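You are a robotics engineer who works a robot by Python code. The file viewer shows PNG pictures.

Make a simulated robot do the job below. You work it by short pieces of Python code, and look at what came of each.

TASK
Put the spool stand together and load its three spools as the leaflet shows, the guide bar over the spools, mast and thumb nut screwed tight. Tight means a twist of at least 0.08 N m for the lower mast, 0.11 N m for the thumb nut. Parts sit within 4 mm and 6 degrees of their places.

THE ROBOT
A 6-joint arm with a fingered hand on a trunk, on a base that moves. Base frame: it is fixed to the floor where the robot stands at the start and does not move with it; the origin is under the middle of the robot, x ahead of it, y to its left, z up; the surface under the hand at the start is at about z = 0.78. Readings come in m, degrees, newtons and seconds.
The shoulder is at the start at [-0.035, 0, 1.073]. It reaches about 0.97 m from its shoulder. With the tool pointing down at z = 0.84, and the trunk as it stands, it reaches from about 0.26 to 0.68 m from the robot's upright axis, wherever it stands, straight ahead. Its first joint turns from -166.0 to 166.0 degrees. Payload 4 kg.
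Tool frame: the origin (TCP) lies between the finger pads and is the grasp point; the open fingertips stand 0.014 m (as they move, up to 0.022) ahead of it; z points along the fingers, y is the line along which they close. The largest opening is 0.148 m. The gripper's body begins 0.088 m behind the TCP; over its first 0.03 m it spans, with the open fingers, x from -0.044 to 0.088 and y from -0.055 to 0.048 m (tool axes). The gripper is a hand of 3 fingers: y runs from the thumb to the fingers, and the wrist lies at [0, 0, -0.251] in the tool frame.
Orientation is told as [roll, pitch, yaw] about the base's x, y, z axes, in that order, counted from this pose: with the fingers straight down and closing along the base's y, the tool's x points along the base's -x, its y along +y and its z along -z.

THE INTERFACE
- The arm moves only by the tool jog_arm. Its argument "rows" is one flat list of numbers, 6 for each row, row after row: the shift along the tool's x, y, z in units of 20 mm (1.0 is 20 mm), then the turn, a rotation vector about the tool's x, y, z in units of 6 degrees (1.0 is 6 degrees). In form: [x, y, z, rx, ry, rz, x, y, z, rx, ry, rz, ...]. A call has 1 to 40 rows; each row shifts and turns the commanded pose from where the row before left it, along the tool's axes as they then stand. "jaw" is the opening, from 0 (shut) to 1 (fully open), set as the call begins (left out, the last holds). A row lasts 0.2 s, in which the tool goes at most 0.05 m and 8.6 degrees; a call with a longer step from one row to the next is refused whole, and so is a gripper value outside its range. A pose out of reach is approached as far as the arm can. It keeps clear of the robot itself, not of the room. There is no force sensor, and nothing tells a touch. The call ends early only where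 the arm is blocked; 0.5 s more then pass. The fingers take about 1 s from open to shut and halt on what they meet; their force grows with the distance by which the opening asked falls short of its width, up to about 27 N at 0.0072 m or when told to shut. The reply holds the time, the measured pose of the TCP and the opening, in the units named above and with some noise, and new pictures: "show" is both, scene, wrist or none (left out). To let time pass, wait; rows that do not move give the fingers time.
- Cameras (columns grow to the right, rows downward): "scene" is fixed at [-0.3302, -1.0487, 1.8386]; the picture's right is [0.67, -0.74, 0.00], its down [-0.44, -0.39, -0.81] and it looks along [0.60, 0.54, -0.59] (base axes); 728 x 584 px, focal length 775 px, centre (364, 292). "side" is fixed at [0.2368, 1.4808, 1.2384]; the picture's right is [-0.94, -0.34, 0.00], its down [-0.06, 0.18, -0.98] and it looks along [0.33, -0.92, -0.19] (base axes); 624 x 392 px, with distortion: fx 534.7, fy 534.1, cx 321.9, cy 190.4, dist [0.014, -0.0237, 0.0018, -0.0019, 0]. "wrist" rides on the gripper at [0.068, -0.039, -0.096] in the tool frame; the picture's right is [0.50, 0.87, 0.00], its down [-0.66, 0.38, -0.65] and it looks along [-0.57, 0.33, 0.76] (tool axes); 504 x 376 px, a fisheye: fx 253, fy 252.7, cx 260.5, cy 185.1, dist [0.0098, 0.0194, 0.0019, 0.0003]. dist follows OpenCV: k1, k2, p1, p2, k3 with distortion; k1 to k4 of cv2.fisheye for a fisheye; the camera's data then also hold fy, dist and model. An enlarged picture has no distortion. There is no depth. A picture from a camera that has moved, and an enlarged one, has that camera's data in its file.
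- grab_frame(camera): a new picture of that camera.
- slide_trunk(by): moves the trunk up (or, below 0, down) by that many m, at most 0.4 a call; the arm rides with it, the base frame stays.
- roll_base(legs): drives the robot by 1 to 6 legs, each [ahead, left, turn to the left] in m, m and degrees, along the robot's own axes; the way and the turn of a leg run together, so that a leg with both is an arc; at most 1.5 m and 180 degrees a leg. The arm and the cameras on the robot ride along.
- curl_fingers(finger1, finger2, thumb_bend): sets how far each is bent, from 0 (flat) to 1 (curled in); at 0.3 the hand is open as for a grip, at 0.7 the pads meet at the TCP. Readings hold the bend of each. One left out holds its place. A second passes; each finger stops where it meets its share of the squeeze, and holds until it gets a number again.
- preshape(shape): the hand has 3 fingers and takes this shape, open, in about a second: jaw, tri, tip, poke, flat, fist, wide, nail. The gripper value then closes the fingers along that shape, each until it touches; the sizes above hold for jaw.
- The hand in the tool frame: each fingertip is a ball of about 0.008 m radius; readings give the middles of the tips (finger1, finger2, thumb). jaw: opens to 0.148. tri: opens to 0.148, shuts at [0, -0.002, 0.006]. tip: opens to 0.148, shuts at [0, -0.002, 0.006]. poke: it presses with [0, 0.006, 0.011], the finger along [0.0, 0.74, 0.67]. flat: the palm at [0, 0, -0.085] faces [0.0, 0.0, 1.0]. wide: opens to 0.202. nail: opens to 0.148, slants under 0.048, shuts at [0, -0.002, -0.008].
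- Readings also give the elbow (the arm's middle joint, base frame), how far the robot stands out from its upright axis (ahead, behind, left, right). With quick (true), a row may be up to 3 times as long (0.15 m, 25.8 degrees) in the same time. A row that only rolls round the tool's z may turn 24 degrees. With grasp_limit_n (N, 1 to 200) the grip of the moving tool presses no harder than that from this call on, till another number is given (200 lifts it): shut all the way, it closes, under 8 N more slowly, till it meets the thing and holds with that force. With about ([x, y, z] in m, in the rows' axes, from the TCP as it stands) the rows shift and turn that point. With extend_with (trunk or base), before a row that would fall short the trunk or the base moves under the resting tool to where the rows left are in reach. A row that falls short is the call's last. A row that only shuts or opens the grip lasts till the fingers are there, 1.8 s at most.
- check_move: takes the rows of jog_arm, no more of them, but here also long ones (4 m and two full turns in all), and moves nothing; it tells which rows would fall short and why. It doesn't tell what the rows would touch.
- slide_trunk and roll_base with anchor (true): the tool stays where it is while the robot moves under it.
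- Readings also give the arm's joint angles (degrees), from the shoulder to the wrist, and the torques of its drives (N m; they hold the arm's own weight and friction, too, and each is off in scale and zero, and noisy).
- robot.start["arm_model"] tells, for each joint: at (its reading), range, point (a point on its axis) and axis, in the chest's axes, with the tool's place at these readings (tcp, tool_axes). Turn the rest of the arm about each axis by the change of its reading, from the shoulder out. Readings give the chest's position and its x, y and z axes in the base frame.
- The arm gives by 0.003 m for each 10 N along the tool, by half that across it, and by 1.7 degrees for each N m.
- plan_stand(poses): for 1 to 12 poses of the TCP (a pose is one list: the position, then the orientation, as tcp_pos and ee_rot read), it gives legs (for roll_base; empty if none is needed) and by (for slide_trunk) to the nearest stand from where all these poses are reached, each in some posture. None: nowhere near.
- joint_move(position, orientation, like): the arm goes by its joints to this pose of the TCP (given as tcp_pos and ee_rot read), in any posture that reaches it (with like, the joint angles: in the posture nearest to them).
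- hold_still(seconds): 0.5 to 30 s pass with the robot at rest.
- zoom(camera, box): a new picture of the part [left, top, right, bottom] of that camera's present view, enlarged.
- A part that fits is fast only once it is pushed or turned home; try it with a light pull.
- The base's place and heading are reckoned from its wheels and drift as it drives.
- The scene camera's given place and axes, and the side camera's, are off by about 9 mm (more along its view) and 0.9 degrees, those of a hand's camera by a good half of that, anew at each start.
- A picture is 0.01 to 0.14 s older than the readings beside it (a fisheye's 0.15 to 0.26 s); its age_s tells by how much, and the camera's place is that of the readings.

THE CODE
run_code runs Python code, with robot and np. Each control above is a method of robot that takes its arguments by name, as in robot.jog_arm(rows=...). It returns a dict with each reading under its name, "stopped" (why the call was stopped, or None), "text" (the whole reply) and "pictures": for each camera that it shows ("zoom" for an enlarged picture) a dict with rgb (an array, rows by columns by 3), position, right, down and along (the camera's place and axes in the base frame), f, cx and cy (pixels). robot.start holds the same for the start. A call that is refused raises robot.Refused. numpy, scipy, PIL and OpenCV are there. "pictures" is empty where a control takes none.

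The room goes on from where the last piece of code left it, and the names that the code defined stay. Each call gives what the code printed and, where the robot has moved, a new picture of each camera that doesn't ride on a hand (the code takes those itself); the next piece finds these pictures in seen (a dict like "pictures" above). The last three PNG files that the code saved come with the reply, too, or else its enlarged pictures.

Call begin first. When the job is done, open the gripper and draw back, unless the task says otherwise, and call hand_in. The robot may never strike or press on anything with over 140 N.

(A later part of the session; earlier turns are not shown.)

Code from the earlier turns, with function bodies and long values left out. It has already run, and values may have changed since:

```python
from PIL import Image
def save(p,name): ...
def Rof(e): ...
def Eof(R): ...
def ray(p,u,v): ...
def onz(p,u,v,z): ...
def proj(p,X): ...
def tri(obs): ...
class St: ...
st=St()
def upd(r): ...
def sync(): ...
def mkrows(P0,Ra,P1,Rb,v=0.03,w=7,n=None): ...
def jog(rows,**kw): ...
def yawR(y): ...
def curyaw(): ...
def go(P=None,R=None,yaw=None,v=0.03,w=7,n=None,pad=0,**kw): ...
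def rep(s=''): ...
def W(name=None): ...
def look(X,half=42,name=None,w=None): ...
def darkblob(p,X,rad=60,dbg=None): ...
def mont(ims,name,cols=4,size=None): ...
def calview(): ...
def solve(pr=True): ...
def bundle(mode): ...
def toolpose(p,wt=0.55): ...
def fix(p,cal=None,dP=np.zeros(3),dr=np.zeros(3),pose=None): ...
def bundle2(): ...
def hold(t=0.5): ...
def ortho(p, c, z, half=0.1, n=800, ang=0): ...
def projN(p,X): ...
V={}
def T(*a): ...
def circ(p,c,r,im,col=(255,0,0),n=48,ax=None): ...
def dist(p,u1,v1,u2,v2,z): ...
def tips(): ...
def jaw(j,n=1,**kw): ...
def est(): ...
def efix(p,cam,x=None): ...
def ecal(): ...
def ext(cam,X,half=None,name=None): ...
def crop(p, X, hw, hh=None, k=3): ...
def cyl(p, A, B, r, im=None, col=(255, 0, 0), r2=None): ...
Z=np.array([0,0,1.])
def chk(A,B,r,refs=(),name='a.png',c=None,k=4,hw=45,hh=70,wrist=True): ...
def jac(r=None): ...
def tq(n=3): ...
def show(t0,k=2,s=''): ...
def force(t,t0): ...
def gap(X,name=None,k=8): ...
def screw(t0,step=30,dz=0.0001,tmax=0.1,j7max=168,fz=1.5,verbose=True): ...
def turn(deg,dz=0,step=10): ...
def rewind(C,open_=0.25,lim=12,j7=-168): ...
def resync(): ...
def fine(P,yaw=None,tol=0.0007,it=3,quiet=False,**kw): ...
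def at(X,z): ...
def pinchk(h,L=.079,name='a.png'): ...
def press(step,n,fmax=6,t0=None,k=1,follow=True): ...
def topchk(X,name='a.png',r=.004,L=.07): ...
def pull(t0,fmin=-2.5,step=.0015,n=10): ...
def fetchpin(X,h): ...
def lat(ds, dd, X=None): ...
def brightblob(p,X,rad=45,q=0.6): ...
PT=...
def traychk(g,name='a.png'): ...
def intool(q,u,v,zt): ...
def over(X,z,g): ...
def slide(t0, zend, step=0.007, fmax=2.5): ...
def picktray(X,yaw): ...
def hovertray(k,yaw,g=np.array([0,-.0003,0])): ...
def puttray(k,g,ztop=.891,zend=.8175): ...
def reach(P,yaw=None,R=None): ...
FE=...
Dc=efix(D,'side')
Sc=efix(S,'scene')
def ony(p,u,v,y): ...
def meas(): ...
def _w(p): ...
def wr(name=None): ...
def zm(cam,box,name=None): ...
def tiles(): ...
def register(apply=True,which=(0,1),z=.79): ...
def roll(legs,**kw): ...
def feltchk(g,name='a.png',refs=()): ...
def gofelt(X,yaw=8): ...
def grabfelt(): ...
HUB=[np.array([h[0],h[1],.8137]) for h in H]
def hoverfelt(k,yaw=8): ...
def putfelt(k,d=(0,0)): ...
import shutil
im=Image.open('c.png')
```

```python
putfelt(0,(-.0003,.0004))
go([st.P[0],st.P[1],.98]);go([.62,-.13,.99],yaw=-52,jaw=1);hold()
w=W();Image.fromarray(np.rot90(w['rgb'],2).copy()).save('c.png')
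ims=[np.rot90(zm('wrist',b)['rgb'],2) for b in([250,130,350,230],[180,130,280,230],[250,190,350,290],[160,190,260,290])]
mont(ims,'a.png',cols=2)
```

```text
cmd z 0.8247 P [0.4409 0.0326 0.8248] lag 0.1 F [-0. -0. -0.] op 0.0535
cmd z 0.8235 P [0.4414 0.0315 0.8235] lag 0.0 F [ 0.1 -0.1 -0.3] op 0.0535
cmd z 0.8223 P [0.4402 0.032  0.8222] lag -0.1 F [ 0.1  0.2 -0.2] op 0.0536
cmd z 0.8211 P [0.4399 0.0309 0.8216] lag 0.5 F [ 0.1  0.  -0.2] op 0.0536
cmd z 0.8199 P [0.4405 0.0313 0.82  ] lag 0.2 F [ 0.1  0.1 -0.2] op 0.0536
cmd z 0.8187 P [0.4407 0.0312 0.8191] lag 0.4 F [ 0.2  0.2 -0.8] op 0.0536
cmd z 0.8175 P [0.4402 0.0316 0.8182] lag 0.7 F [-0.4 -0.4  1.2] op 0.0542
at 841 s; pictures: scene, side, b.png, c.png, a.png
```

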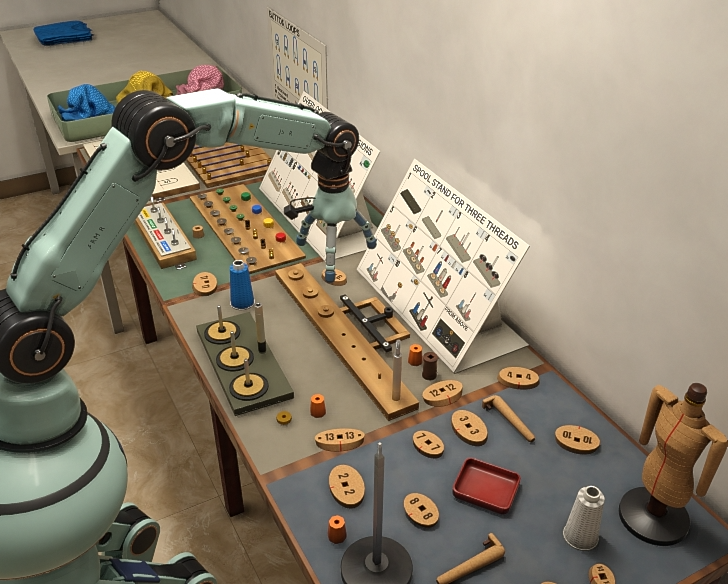

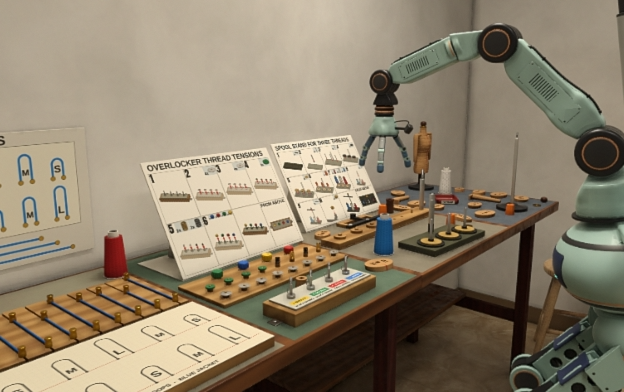

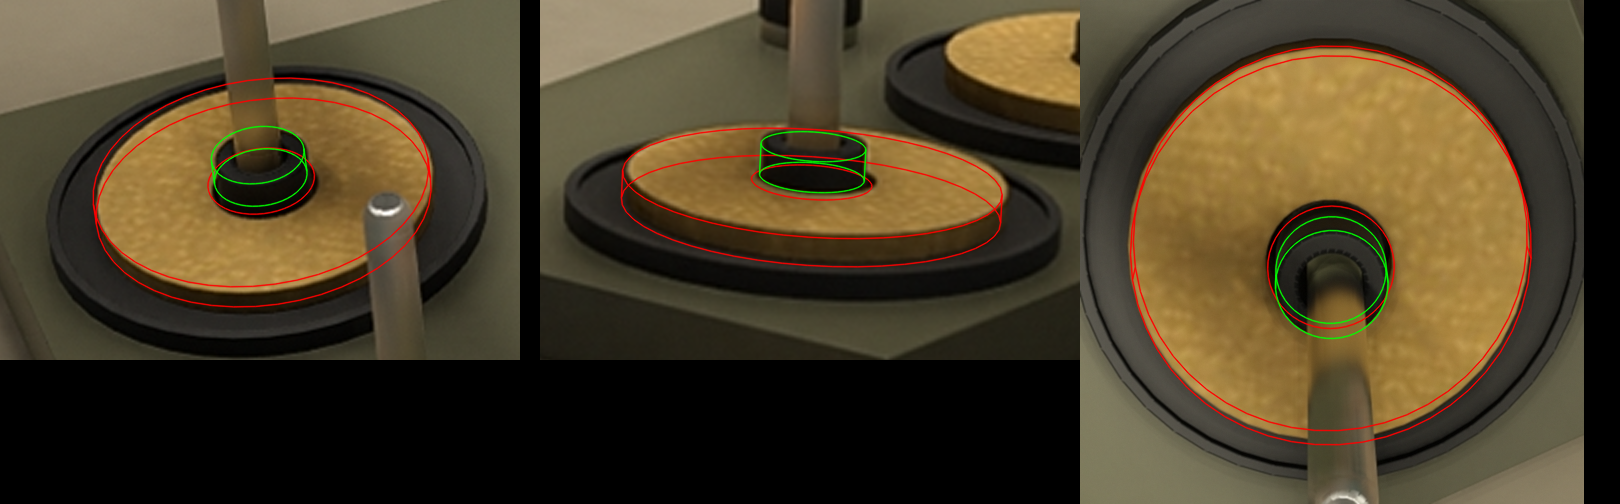

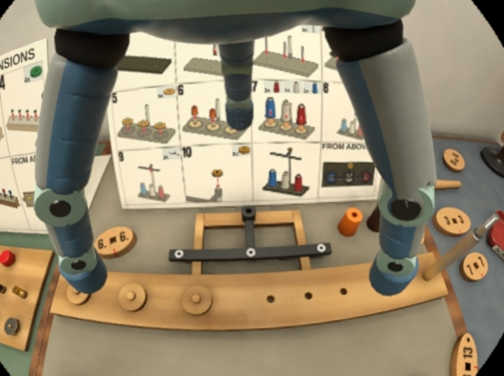

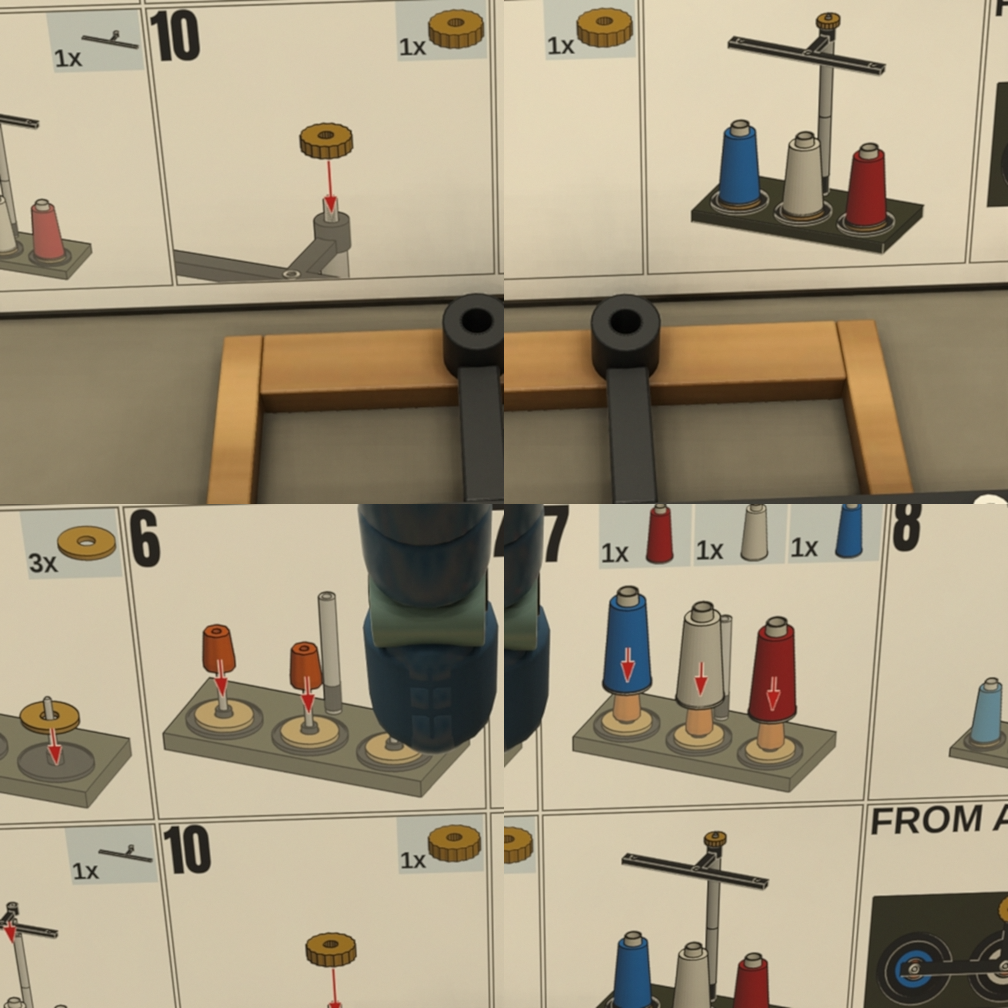

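```python
C1=np.array([.42,-.268,.818]);C2=np.array([.657,-.316,.818]);NUT=np.array([.36,-.237,.792]);UM=np.array([.536,-.366,.935])
go([.61,-.27,1.01],yaw=-52);hold();a1=look(C2+[.003,-.02,0],45);u1=look(UM,40)
go([.60,-.28,1.01],yaw=-150);hold();a2=look(C2+[.003,-.02,0],45);u2=look(UM,40)
mont([a1,a2,u1,u2],'a.png',cols=2)
go([.40,-.26,1.0],yaw=-150);go([.39,-.25,.93]);hold();b2=look(C1,40);n2=look(NUT,36)
go([.39,-.25,.93],yaw=-52);hold();b1=look(C1,40);n1=look(NUT,36)
mont([b1,b2,n1,n2],'b.png',cols=2)
```

```text
at 854 s; pictures: scene, side, a.png, b.png
```

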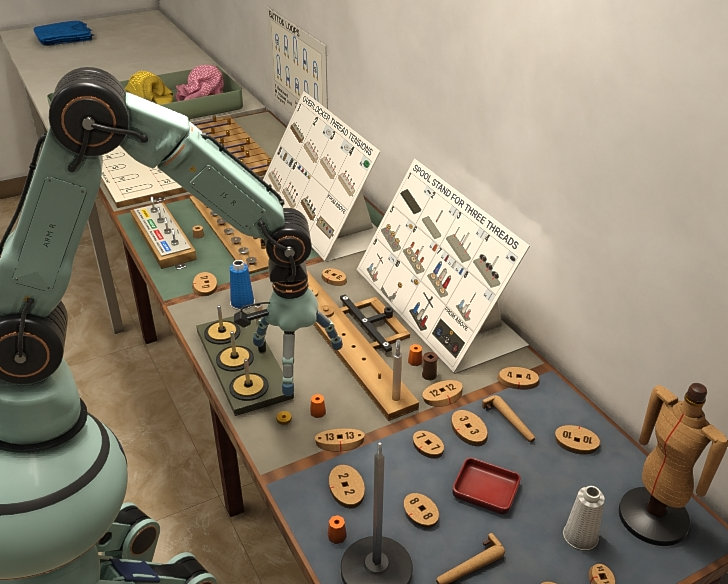

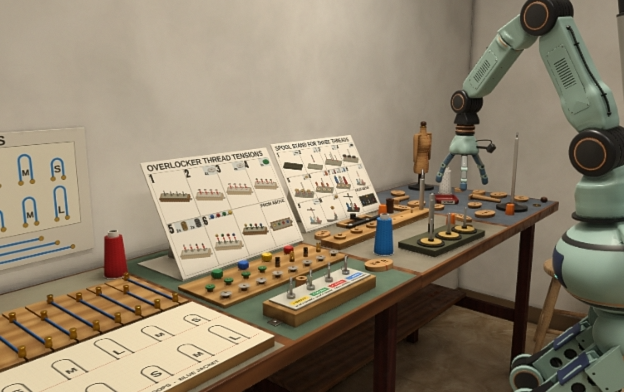

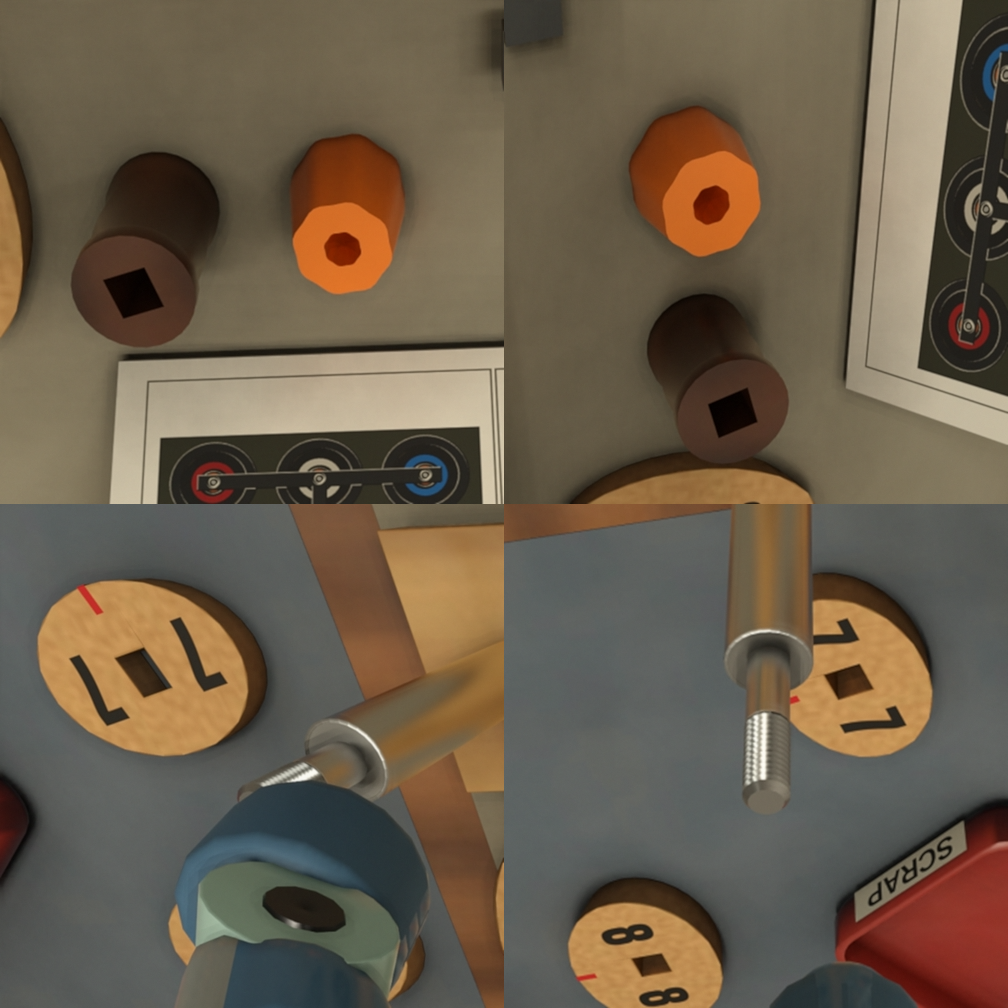

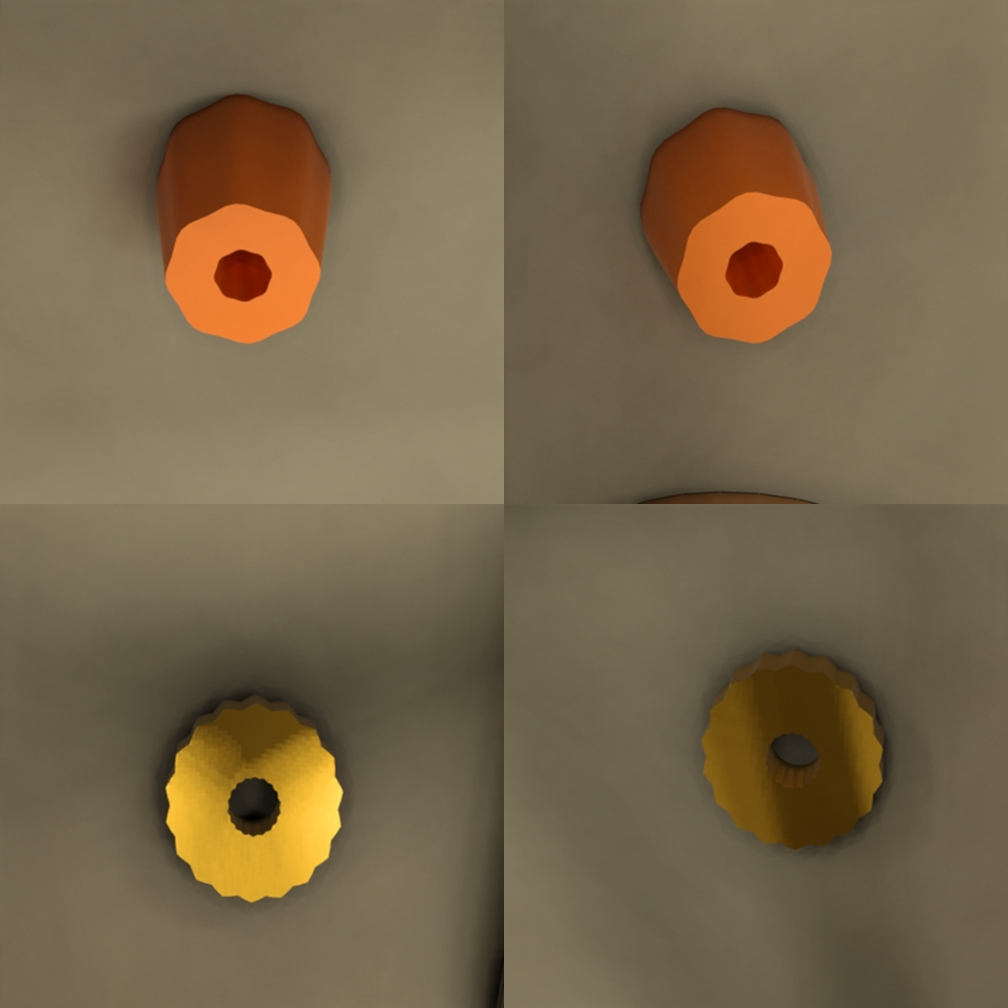

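```python
C2=T(a1,342.5,249,a2,711-504,205);BR=T(a1,133,293,a2,733-504,412);LC=T(a1,118,361,a2,846-504,388)
C1=T(b1,243,275.5,b2,754.5-504,269.5);NUT=T(n1,254,806.5-504,n2,793-504,759-504)
UMs=T(u1,344,760-504,u2,768-504,665-504);print(onz(u2,765-504,797-504,UMs[2]+.03))
print('cone top d',dist(b1,165,273,321,273,C1[2]),'bore',dist(b1,214,275,272,275,C1[2]),'base d',dist(b1,157,190,331,180,.78),'nut',dist(n1,165,797-504,343,797-504,NUT[2]),dist(n1,228,806-504,280,806-504,NUT[2]))
print('brown d',dist(a1,71,288,197,288,BR[2]),'dist',np.linalg.norm((BR-C2)[:2]),np.degrees(np.arctan2(*(BR-C2)[1::-1])))
print('leaflet edge',onz(a1,500,347,LC[2]))
p0=V['m1'];print(T(Sc,458,370,Dc,379,203),T(Sc,530,244,Dc,350,134),T(Sc,414,160,Dc,269,143))
```

```text
[ 0.6625 -0.3157  0.8175] [[0.1, -0.1], [0.1, 0.1]]
[ 0.6481 -0.3643  0.8305] [[0.3, -0.3], [0.2, 0.3]]
[ 0.6829 -0.3987  0.7869] [[0.2, -0.2], [0.1, 0.2]]
[ 0.4227 -0.2705  0.8148] [[2.2, -2.5], [2.4, 2.3]]
[ 0.3643 -0.2378  0.7894] [[2.0, -2.3], [2.4, 1.9]]
[ 0.5354 -0.3687  0.9114] [[-1.2, 1.4], [-1.4, -1.6]]
[ 0.5346 -0.3704  0.9414]
cone top d 25.203167120137543 bore 9.379545749504286 base d 31.37911166577348 nut 29.075755243188432 8.527868728707093
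brown d 30.435329065364165 dist 0.05067586636877879 -106.57992803374043
leaflet edge [ 0.721  -0.294   0.7869]
[ 0.6927 -0.4066  0.7949] [[1.5, -2.8], [1.2, 1.3]]
[ 0.8272 -0.4516  1.0454] [[-0.0, 0.1], [-0.0, -0.0]]
[ 0.9716 -0.0564  1.0433] [[0.5, -2.2], [0.8, 1.4]]
[ 0.6927 -0.4066  0.7949] [ 0.8272 -0.4516  1.0454] [ 0.9716 -0.0564  1.0433]
at 854 s; pictures: none, as the robot has not moved
```

```python
def conechk(g,name='a.png',refs=(),c=None):
    ims=[];c=g-Z*.02 if c is None else c
    for cam in('scene','side'):
        q=crop(ext(cam,c),c,80 if cam=='scene' else 60,100 if cam=='scene' else 75,k=3 if cam=='scene' else 4);V['c_'+cam]=q
        im=cyl(q,g,g-Z*.036,.0125,r2=.0155);circ(q,g,.0047,im);ims.append(im)
    q=look(g-Z*.008,50);V['c_w']=q;im=cyl(q,g,g-Z*.036,.0125,r2=.0155);circ(q,g,.0047,im);ims.append(im)
    for a_,b_,r_ in refs:
        for q,im in zip([V['c_scene'],V['c_side'],V['c_w']],ims): cyl(q,a_,b_,r_,im,col=(0,255,0))
    mont(ims,name)
def pickcone(X,yaw,zup=.97):
    go([st.P[0],st.P[1],max(zup,st.P[2])]);go([X[0],X[1],zup],yaw=yaw,jaw=.29);go([X[0],X[1],.86]);fine([X[0],X[1],.84],quiet=True)
    conechk(np.array([X[0],X[1],.816]),'b.png')
    fine([X[0],X[1],.809],v=.008)
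    jaw(.22,2);jaw(0,5,grasp_limit_n=8);print(st.r['opening'],tips().tolist())
    go(st.P+Z*.012,v=.004);resync();go([st.P[0],st.P[1],.86],v=.015)
def hovercone(k,yaw=8,zup=.975):
    go([st.P[0],st.P[1],zup],v=.02);go([PT[k][0],PT[k][1],zup],yaw=yaw);go([PT[k][0],PT[k][1],.93]);fine([PT[k][0],PT[k][1],.912],v=.01,tol=.0005)
    P,R=est();g=np.array([PT[k][0],PT[k][1],P[2]+.007]);conechk(g,refs=[(PT[k],HUB[k],.004)],c=g-Z*.03)
pickcone(C1,6);hovercone(1,6)
```

```text
fine [ 0.4227 -0.2705  0.809 ] err [0.6 0.6 0.2] it 0 E [0.1, 0.2, 6.0]
0.0248 [[0.0169, 0.0102, 0.0067], [-0.0165, 0.0102, 0.0051], [-0.0001, -0.0184, 0.005]]
fine [ 0.4029 -0.0533  0.912 ] err [0.1 0.3 0.4] it 1 E [0.1, 0.2, 6.0]
at 873 s; pictures: scene, side, b.png, a.png
```

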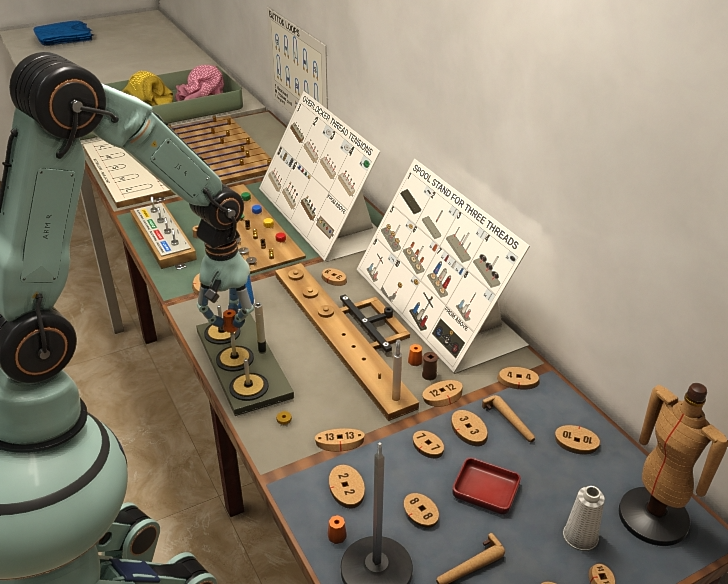

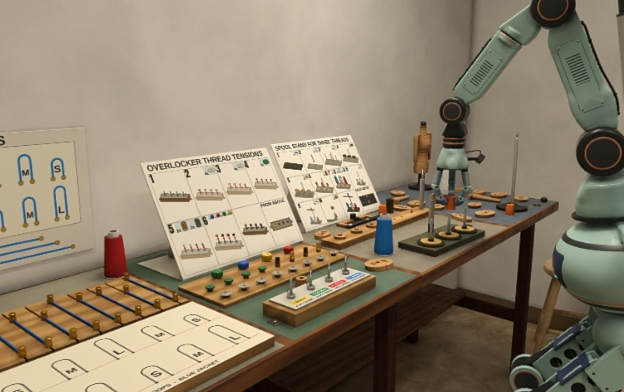

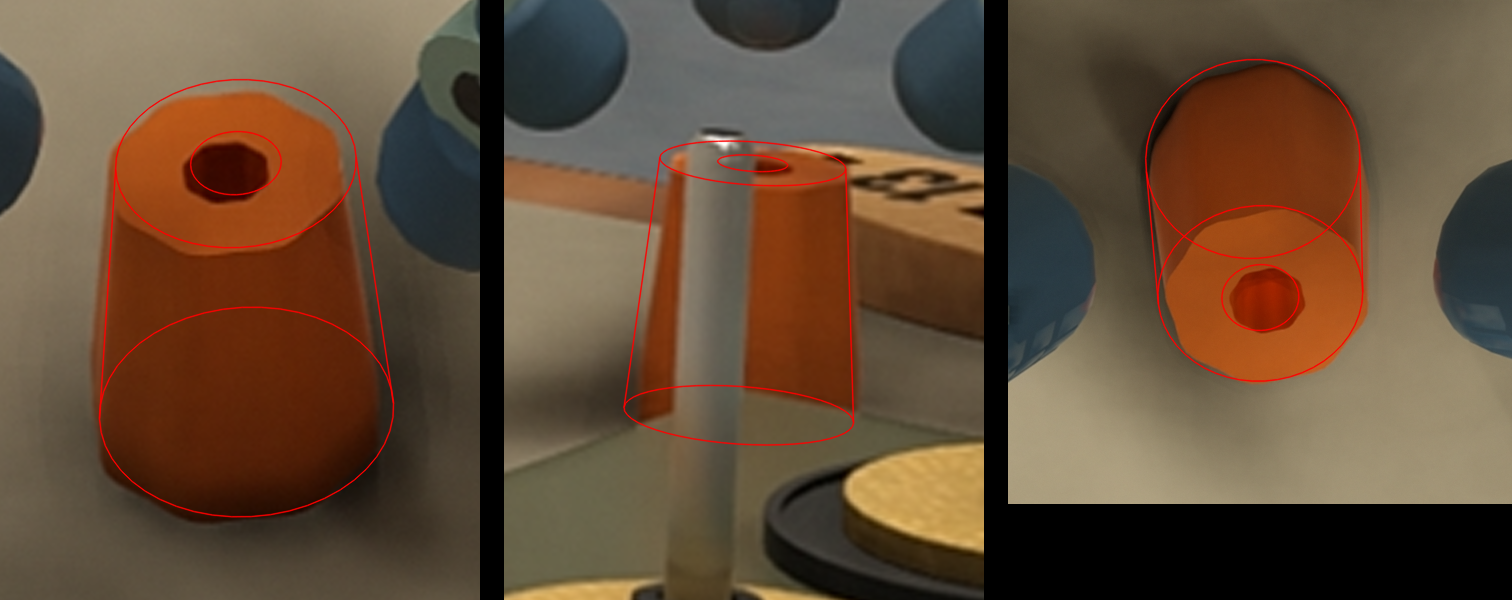

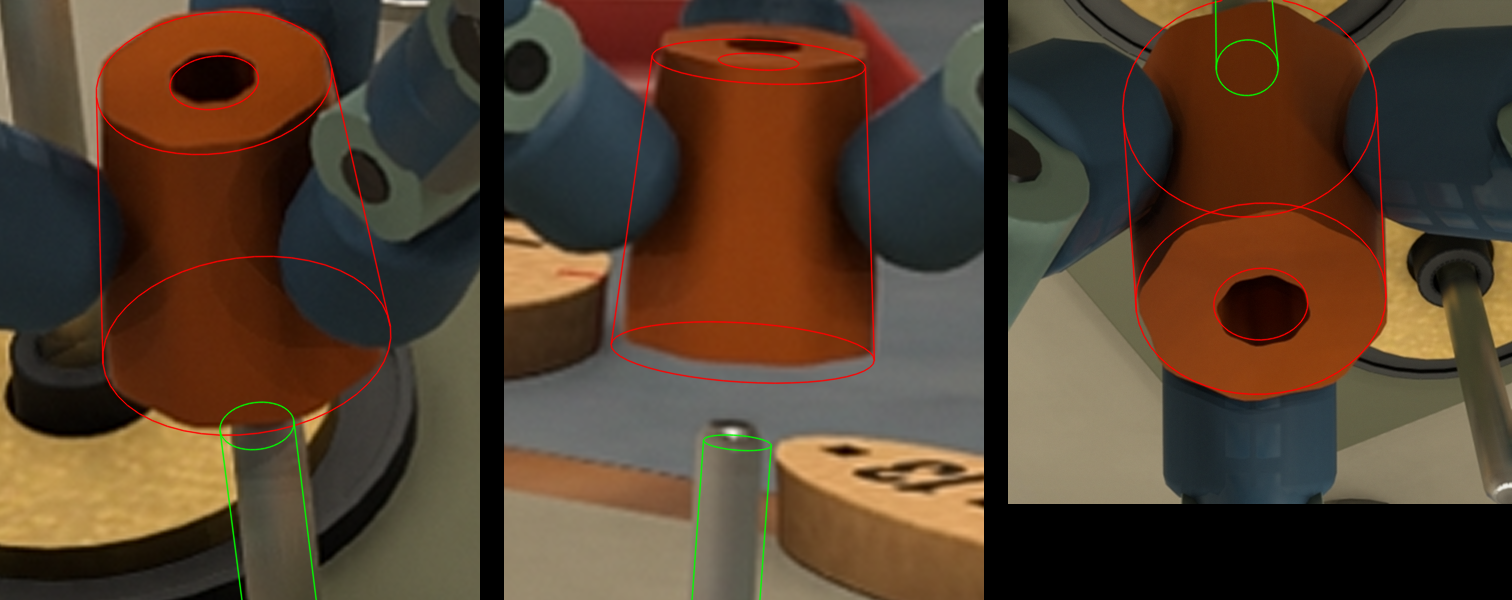

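```python
o=lat(-10,13,PT[1]);go(st.P-o-Z*.004);hold()
P,R=est();g=np.array([PT[1][0],PT[1][1],P[2]+.007]);conechk(g,'b.png',refs=[(PT[1],HUB[1],.004)],c=g-Z*.03)
t0=press(.002,9,fmax=2.5)
P,R=est();g=np.array([PT[1][0],PT[1][1],P[2]+.007]);conechk(g,refs=[(PT[1],HUB[1],.004)],c=g-Z*.03)
```

```text
offset mm [-1.511  -0.2529]
cmd z 0.9056 P [ 0.4047 -0.0534  0.905 ] lag -0.6 F [-0. -0. -0.] op 0.0246
cmd z 0.9036 P [ 0.4042 -0.0536  0.9037] lag 0.1 F [ 0.1  0.1 -0.2] op 0.0246
cmd z 0.9016 P [ 0.4043 -0.0542  0.9001] lag -1.5 F [ 0.2  0.  -0. ] op 0.0246
cmd z 0.8996 P [ 0.4051 -0.0542  0.8994] lag -0.2 F [ 0.1  0.1 -0.2] op 0.0246
cmd z 0.8976 P [ 0.4044 -0.0549  0.8965] lag -1.1 F [ 0.2  0.3 -0.4] op 0.0245
cmd z 0.8956 P [ 0.405  -0.0538  0.8951] lag -0.5 F [ 0.3  0.3 -0.6] op 0.0246
cmd z 0.8936 P [ 0.4056 -0.0534  0.8921] lag -1.4 F [ 0.2  0.1 -0.1] op 0.0247
cmd z 0.8916 P [ 0.4043 -0.0539  0.8903] lag -1.3 F [ 0.4  0.1 -0.3] op 0.0254
cmd z 0.8896 P [ 0.4049 -0.0538  0.8883] lag -1.3 F [ 0.2 -0.  -0.2] op 0.0244
at 885 s; pictures: scene, side, b.png, a.png
```

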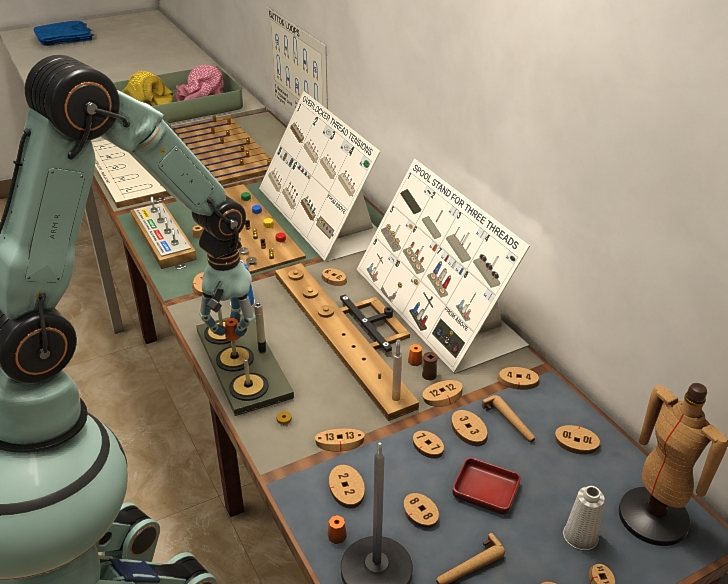

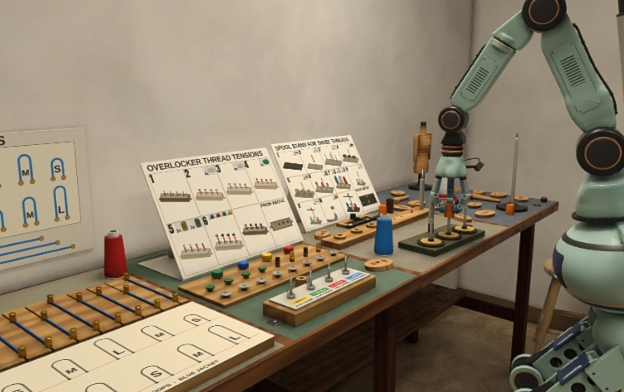

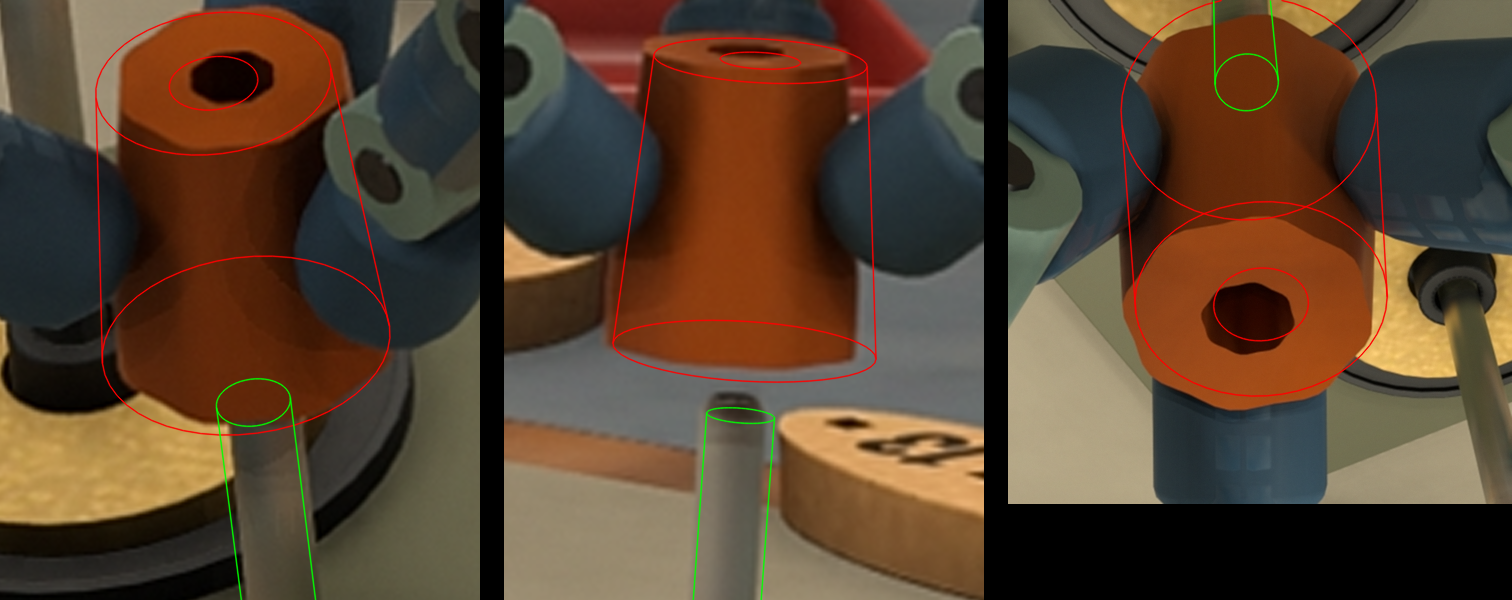

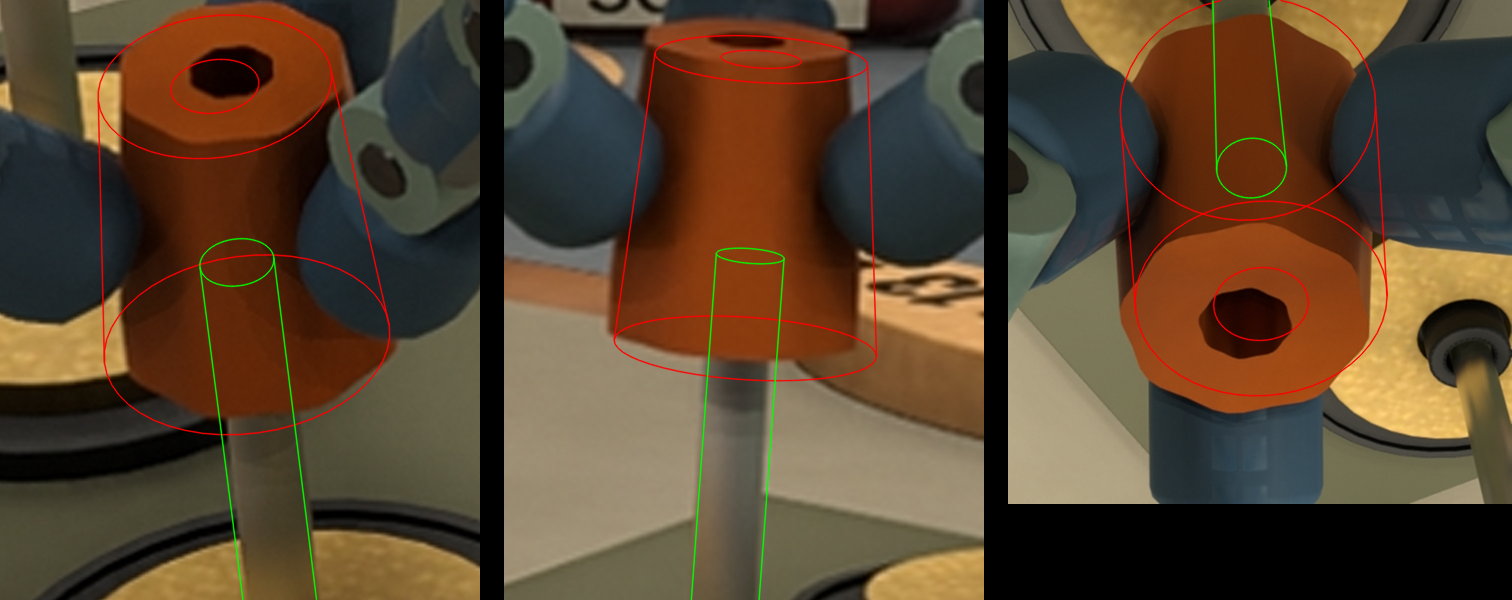

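```python
go(st.P+[-.0008,.0007,0])
slide(t0,.842)
g=np.array([HUB[1][0],HUB[1][1],.8503]);conechk(g,refs=[(HUB[1],HUB[1]-Z*.006,.008)])
```

```text
z 0.8816 F [ 0.3 -0.2 -0.9] dF [ 0.1 -0.4 -0.8] 0.0244
z 0.8746 F [ 0.6  0.1 -0.3] dF [0.3 0.3 0.6] 0.0249
z 0.8679 F [ 0.8  0.  -1.4] dF [ 0.2 -0.  -1. ] 0.0249
z 0.8612 F [ 0.8  0.2 -1. ] dF [0.  0.2 0.5] 0.0249
z 0.8535 F [ 1.1  0.  -1.7] dF [ 0.3 -0.1 -0.6] 0.0249
z 0.8469 F [ 1.2  0.2 -1.5] dF [0.  0.1 0.3] 0.0249
z 0.8450 F [ 1.3  0.1 -1.8] dF [ 0.1 -0.1 -0.3] 0.0249
z 0.8448 F [ 0.9  0.7 -1.6] dF [-0.4  0.7  0.2] 0.0249
z 0.8418 F [ 1.3  0.1 -1.7] dF [ 0.4 -0.6 -0.1] 0.025
z 0.8419 F [ 0.3 -0.5  2.2] dF [-1.  -0.6  4. ] 0.0255
at 898 s; pictures: scene, side, a.png
```

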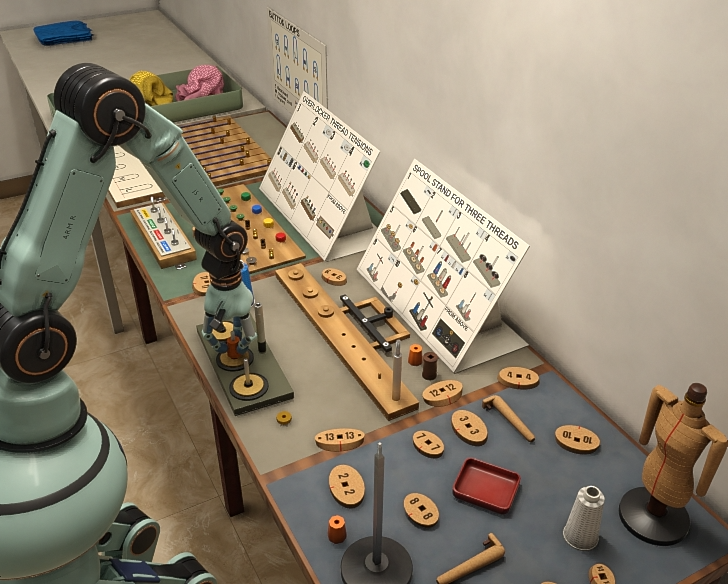

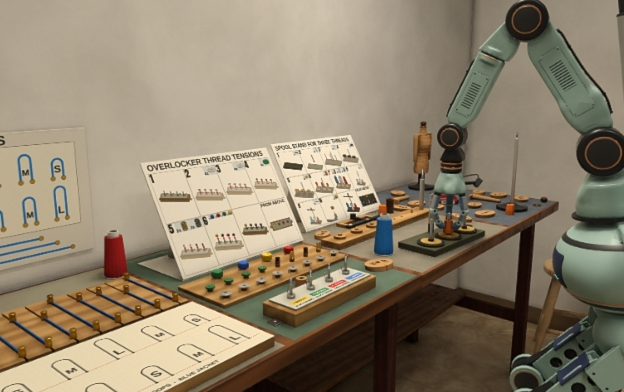

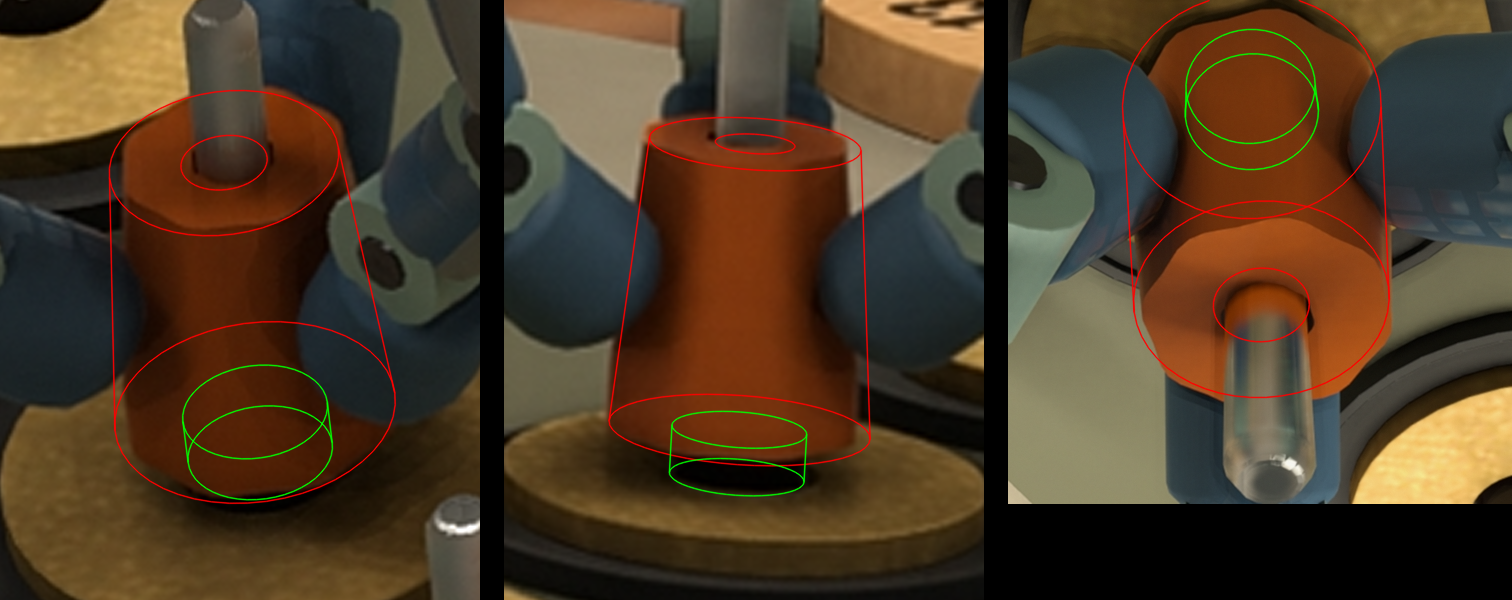

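```python
go(st.P+Z*.001);jaw(.29,4);resync();go(st.P+Z*.06,v=.015);go([st.P[0],st.P[1],.975])
go([.61,-.24,.965],yaw=-77)
print(reach([C2[0],C2[1],.89]));print(reach([C2[0],C2[1],.809]))
go([C2[0],C2[1],.885]);fine([C2[0],C2[1],.86]);rep();conechk(np.array([C2[0],C2[1],.816]));W('b.png')
```

```text
every row is in reach
fingertips at the last pose, as now bent (base frame): [[0.671, -0.29, 0.884], [0.681, -0.341, 0.884], [0.634, -0.325, 0.883]]
every row is in reach
fingertips at the last pose, as now bent (base frame): [[0.671, -0.29, 0.804], [0.681, -0.341, 0.804], [0.634, -0.325, 0.803]]
fine [ 0.6625 -0.3157  0.86  ] err [-0.1  0.2  0.1] it 1 E [0.1, 0.1, -77.0]
 P [ 0.6632 -0.3159  0.8592] E [0.1, 0.1, -77.0] err mm [ 0.5  0.1 -0.7] deg [-0.1  0.1  0. ] op 0.0445 tq [3.2, -24.77, -0.63, -5.92, -0.01, 0.01, -0.03] j [25.6, 56.2, 0.0, 45.6, 4.5, 69.4, -39.7]
at 909 s; pictures: scene, side, a.png, b.png
```

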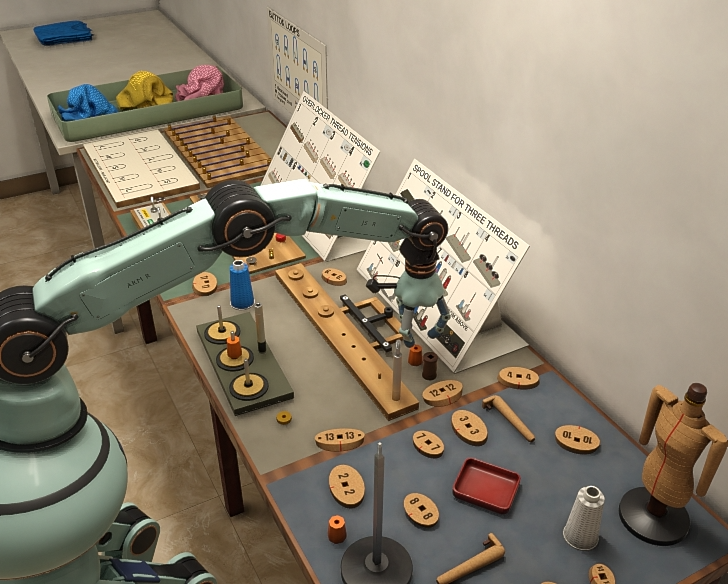

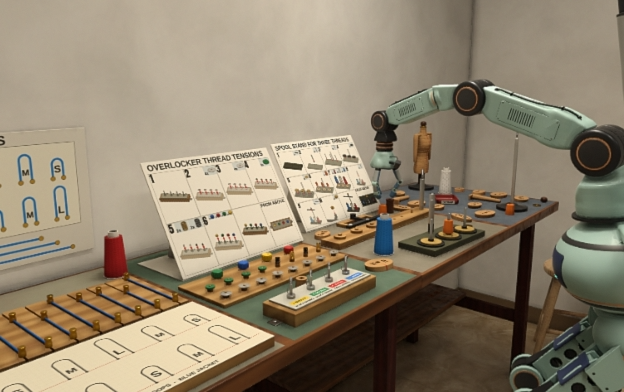

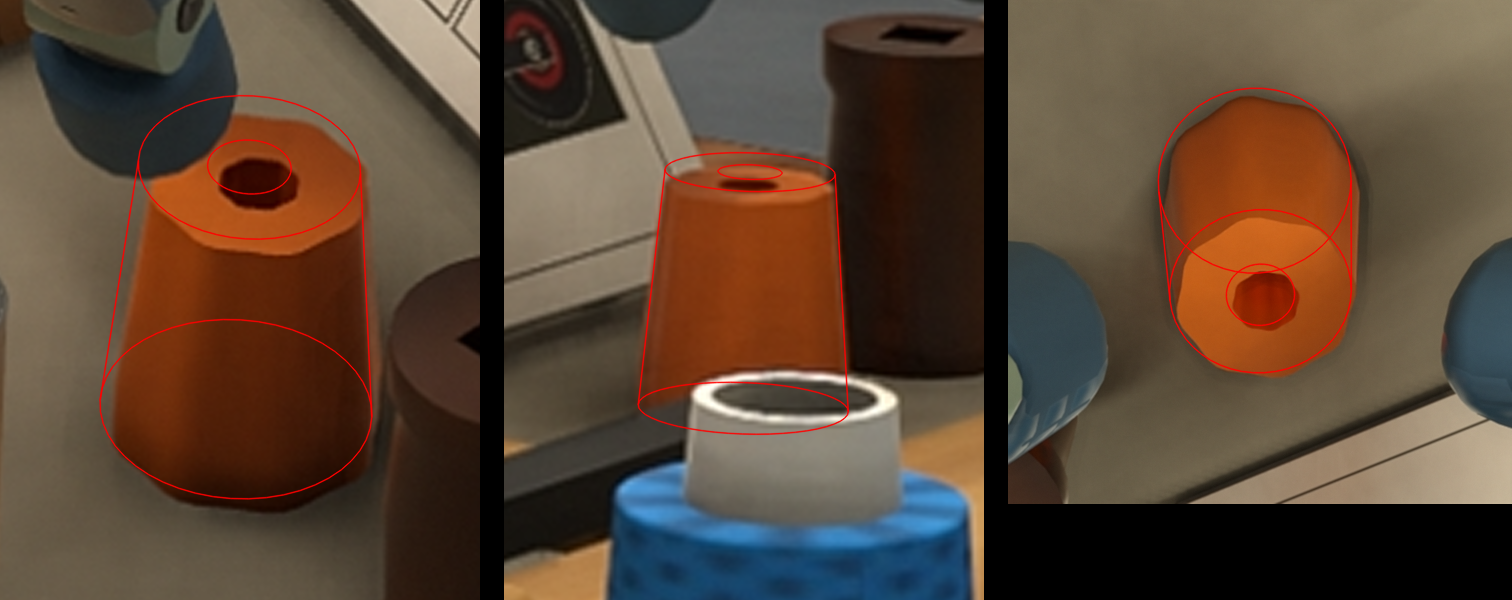

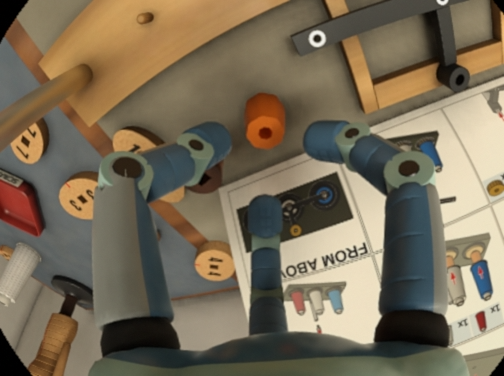

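```python
def grabcone(X,zup=.87):
    fine([X[0],X[1],.809],v=.008)
    jaw(.22,2);jaw(0,5,grasp_limit_n=8);print(st.r['opening'],tips().tolist())
    go(st.P+Z*.012,v=.004);resync();go([st.P[0],st.P[1],zup],v=.015)
grabcone(C2+[.0005,0,0],.89)
go([.61,-.24,.965],v=.02);go([.56,-.15,.985],v=.02);hovercone(0,8,zup=.985)
```

```text
fine [ 0.663  -0.3157  0.809 ] err [-0.   0.5  0.3] it 1 E [0.1, 0.1, -77.0]
0.0267 [[0.0163, 0.0106, 0.005], [-0.0164, 0.01, 0.0052], [0.0, -0.0196, 0.0048]]
fine [0.4413 0.0314 0.912 ] err [-0.   0.2  0.4] it 1 E [0.2, 0.2, 7.9]
at 927 s; pictures: scene, side, a.png
```

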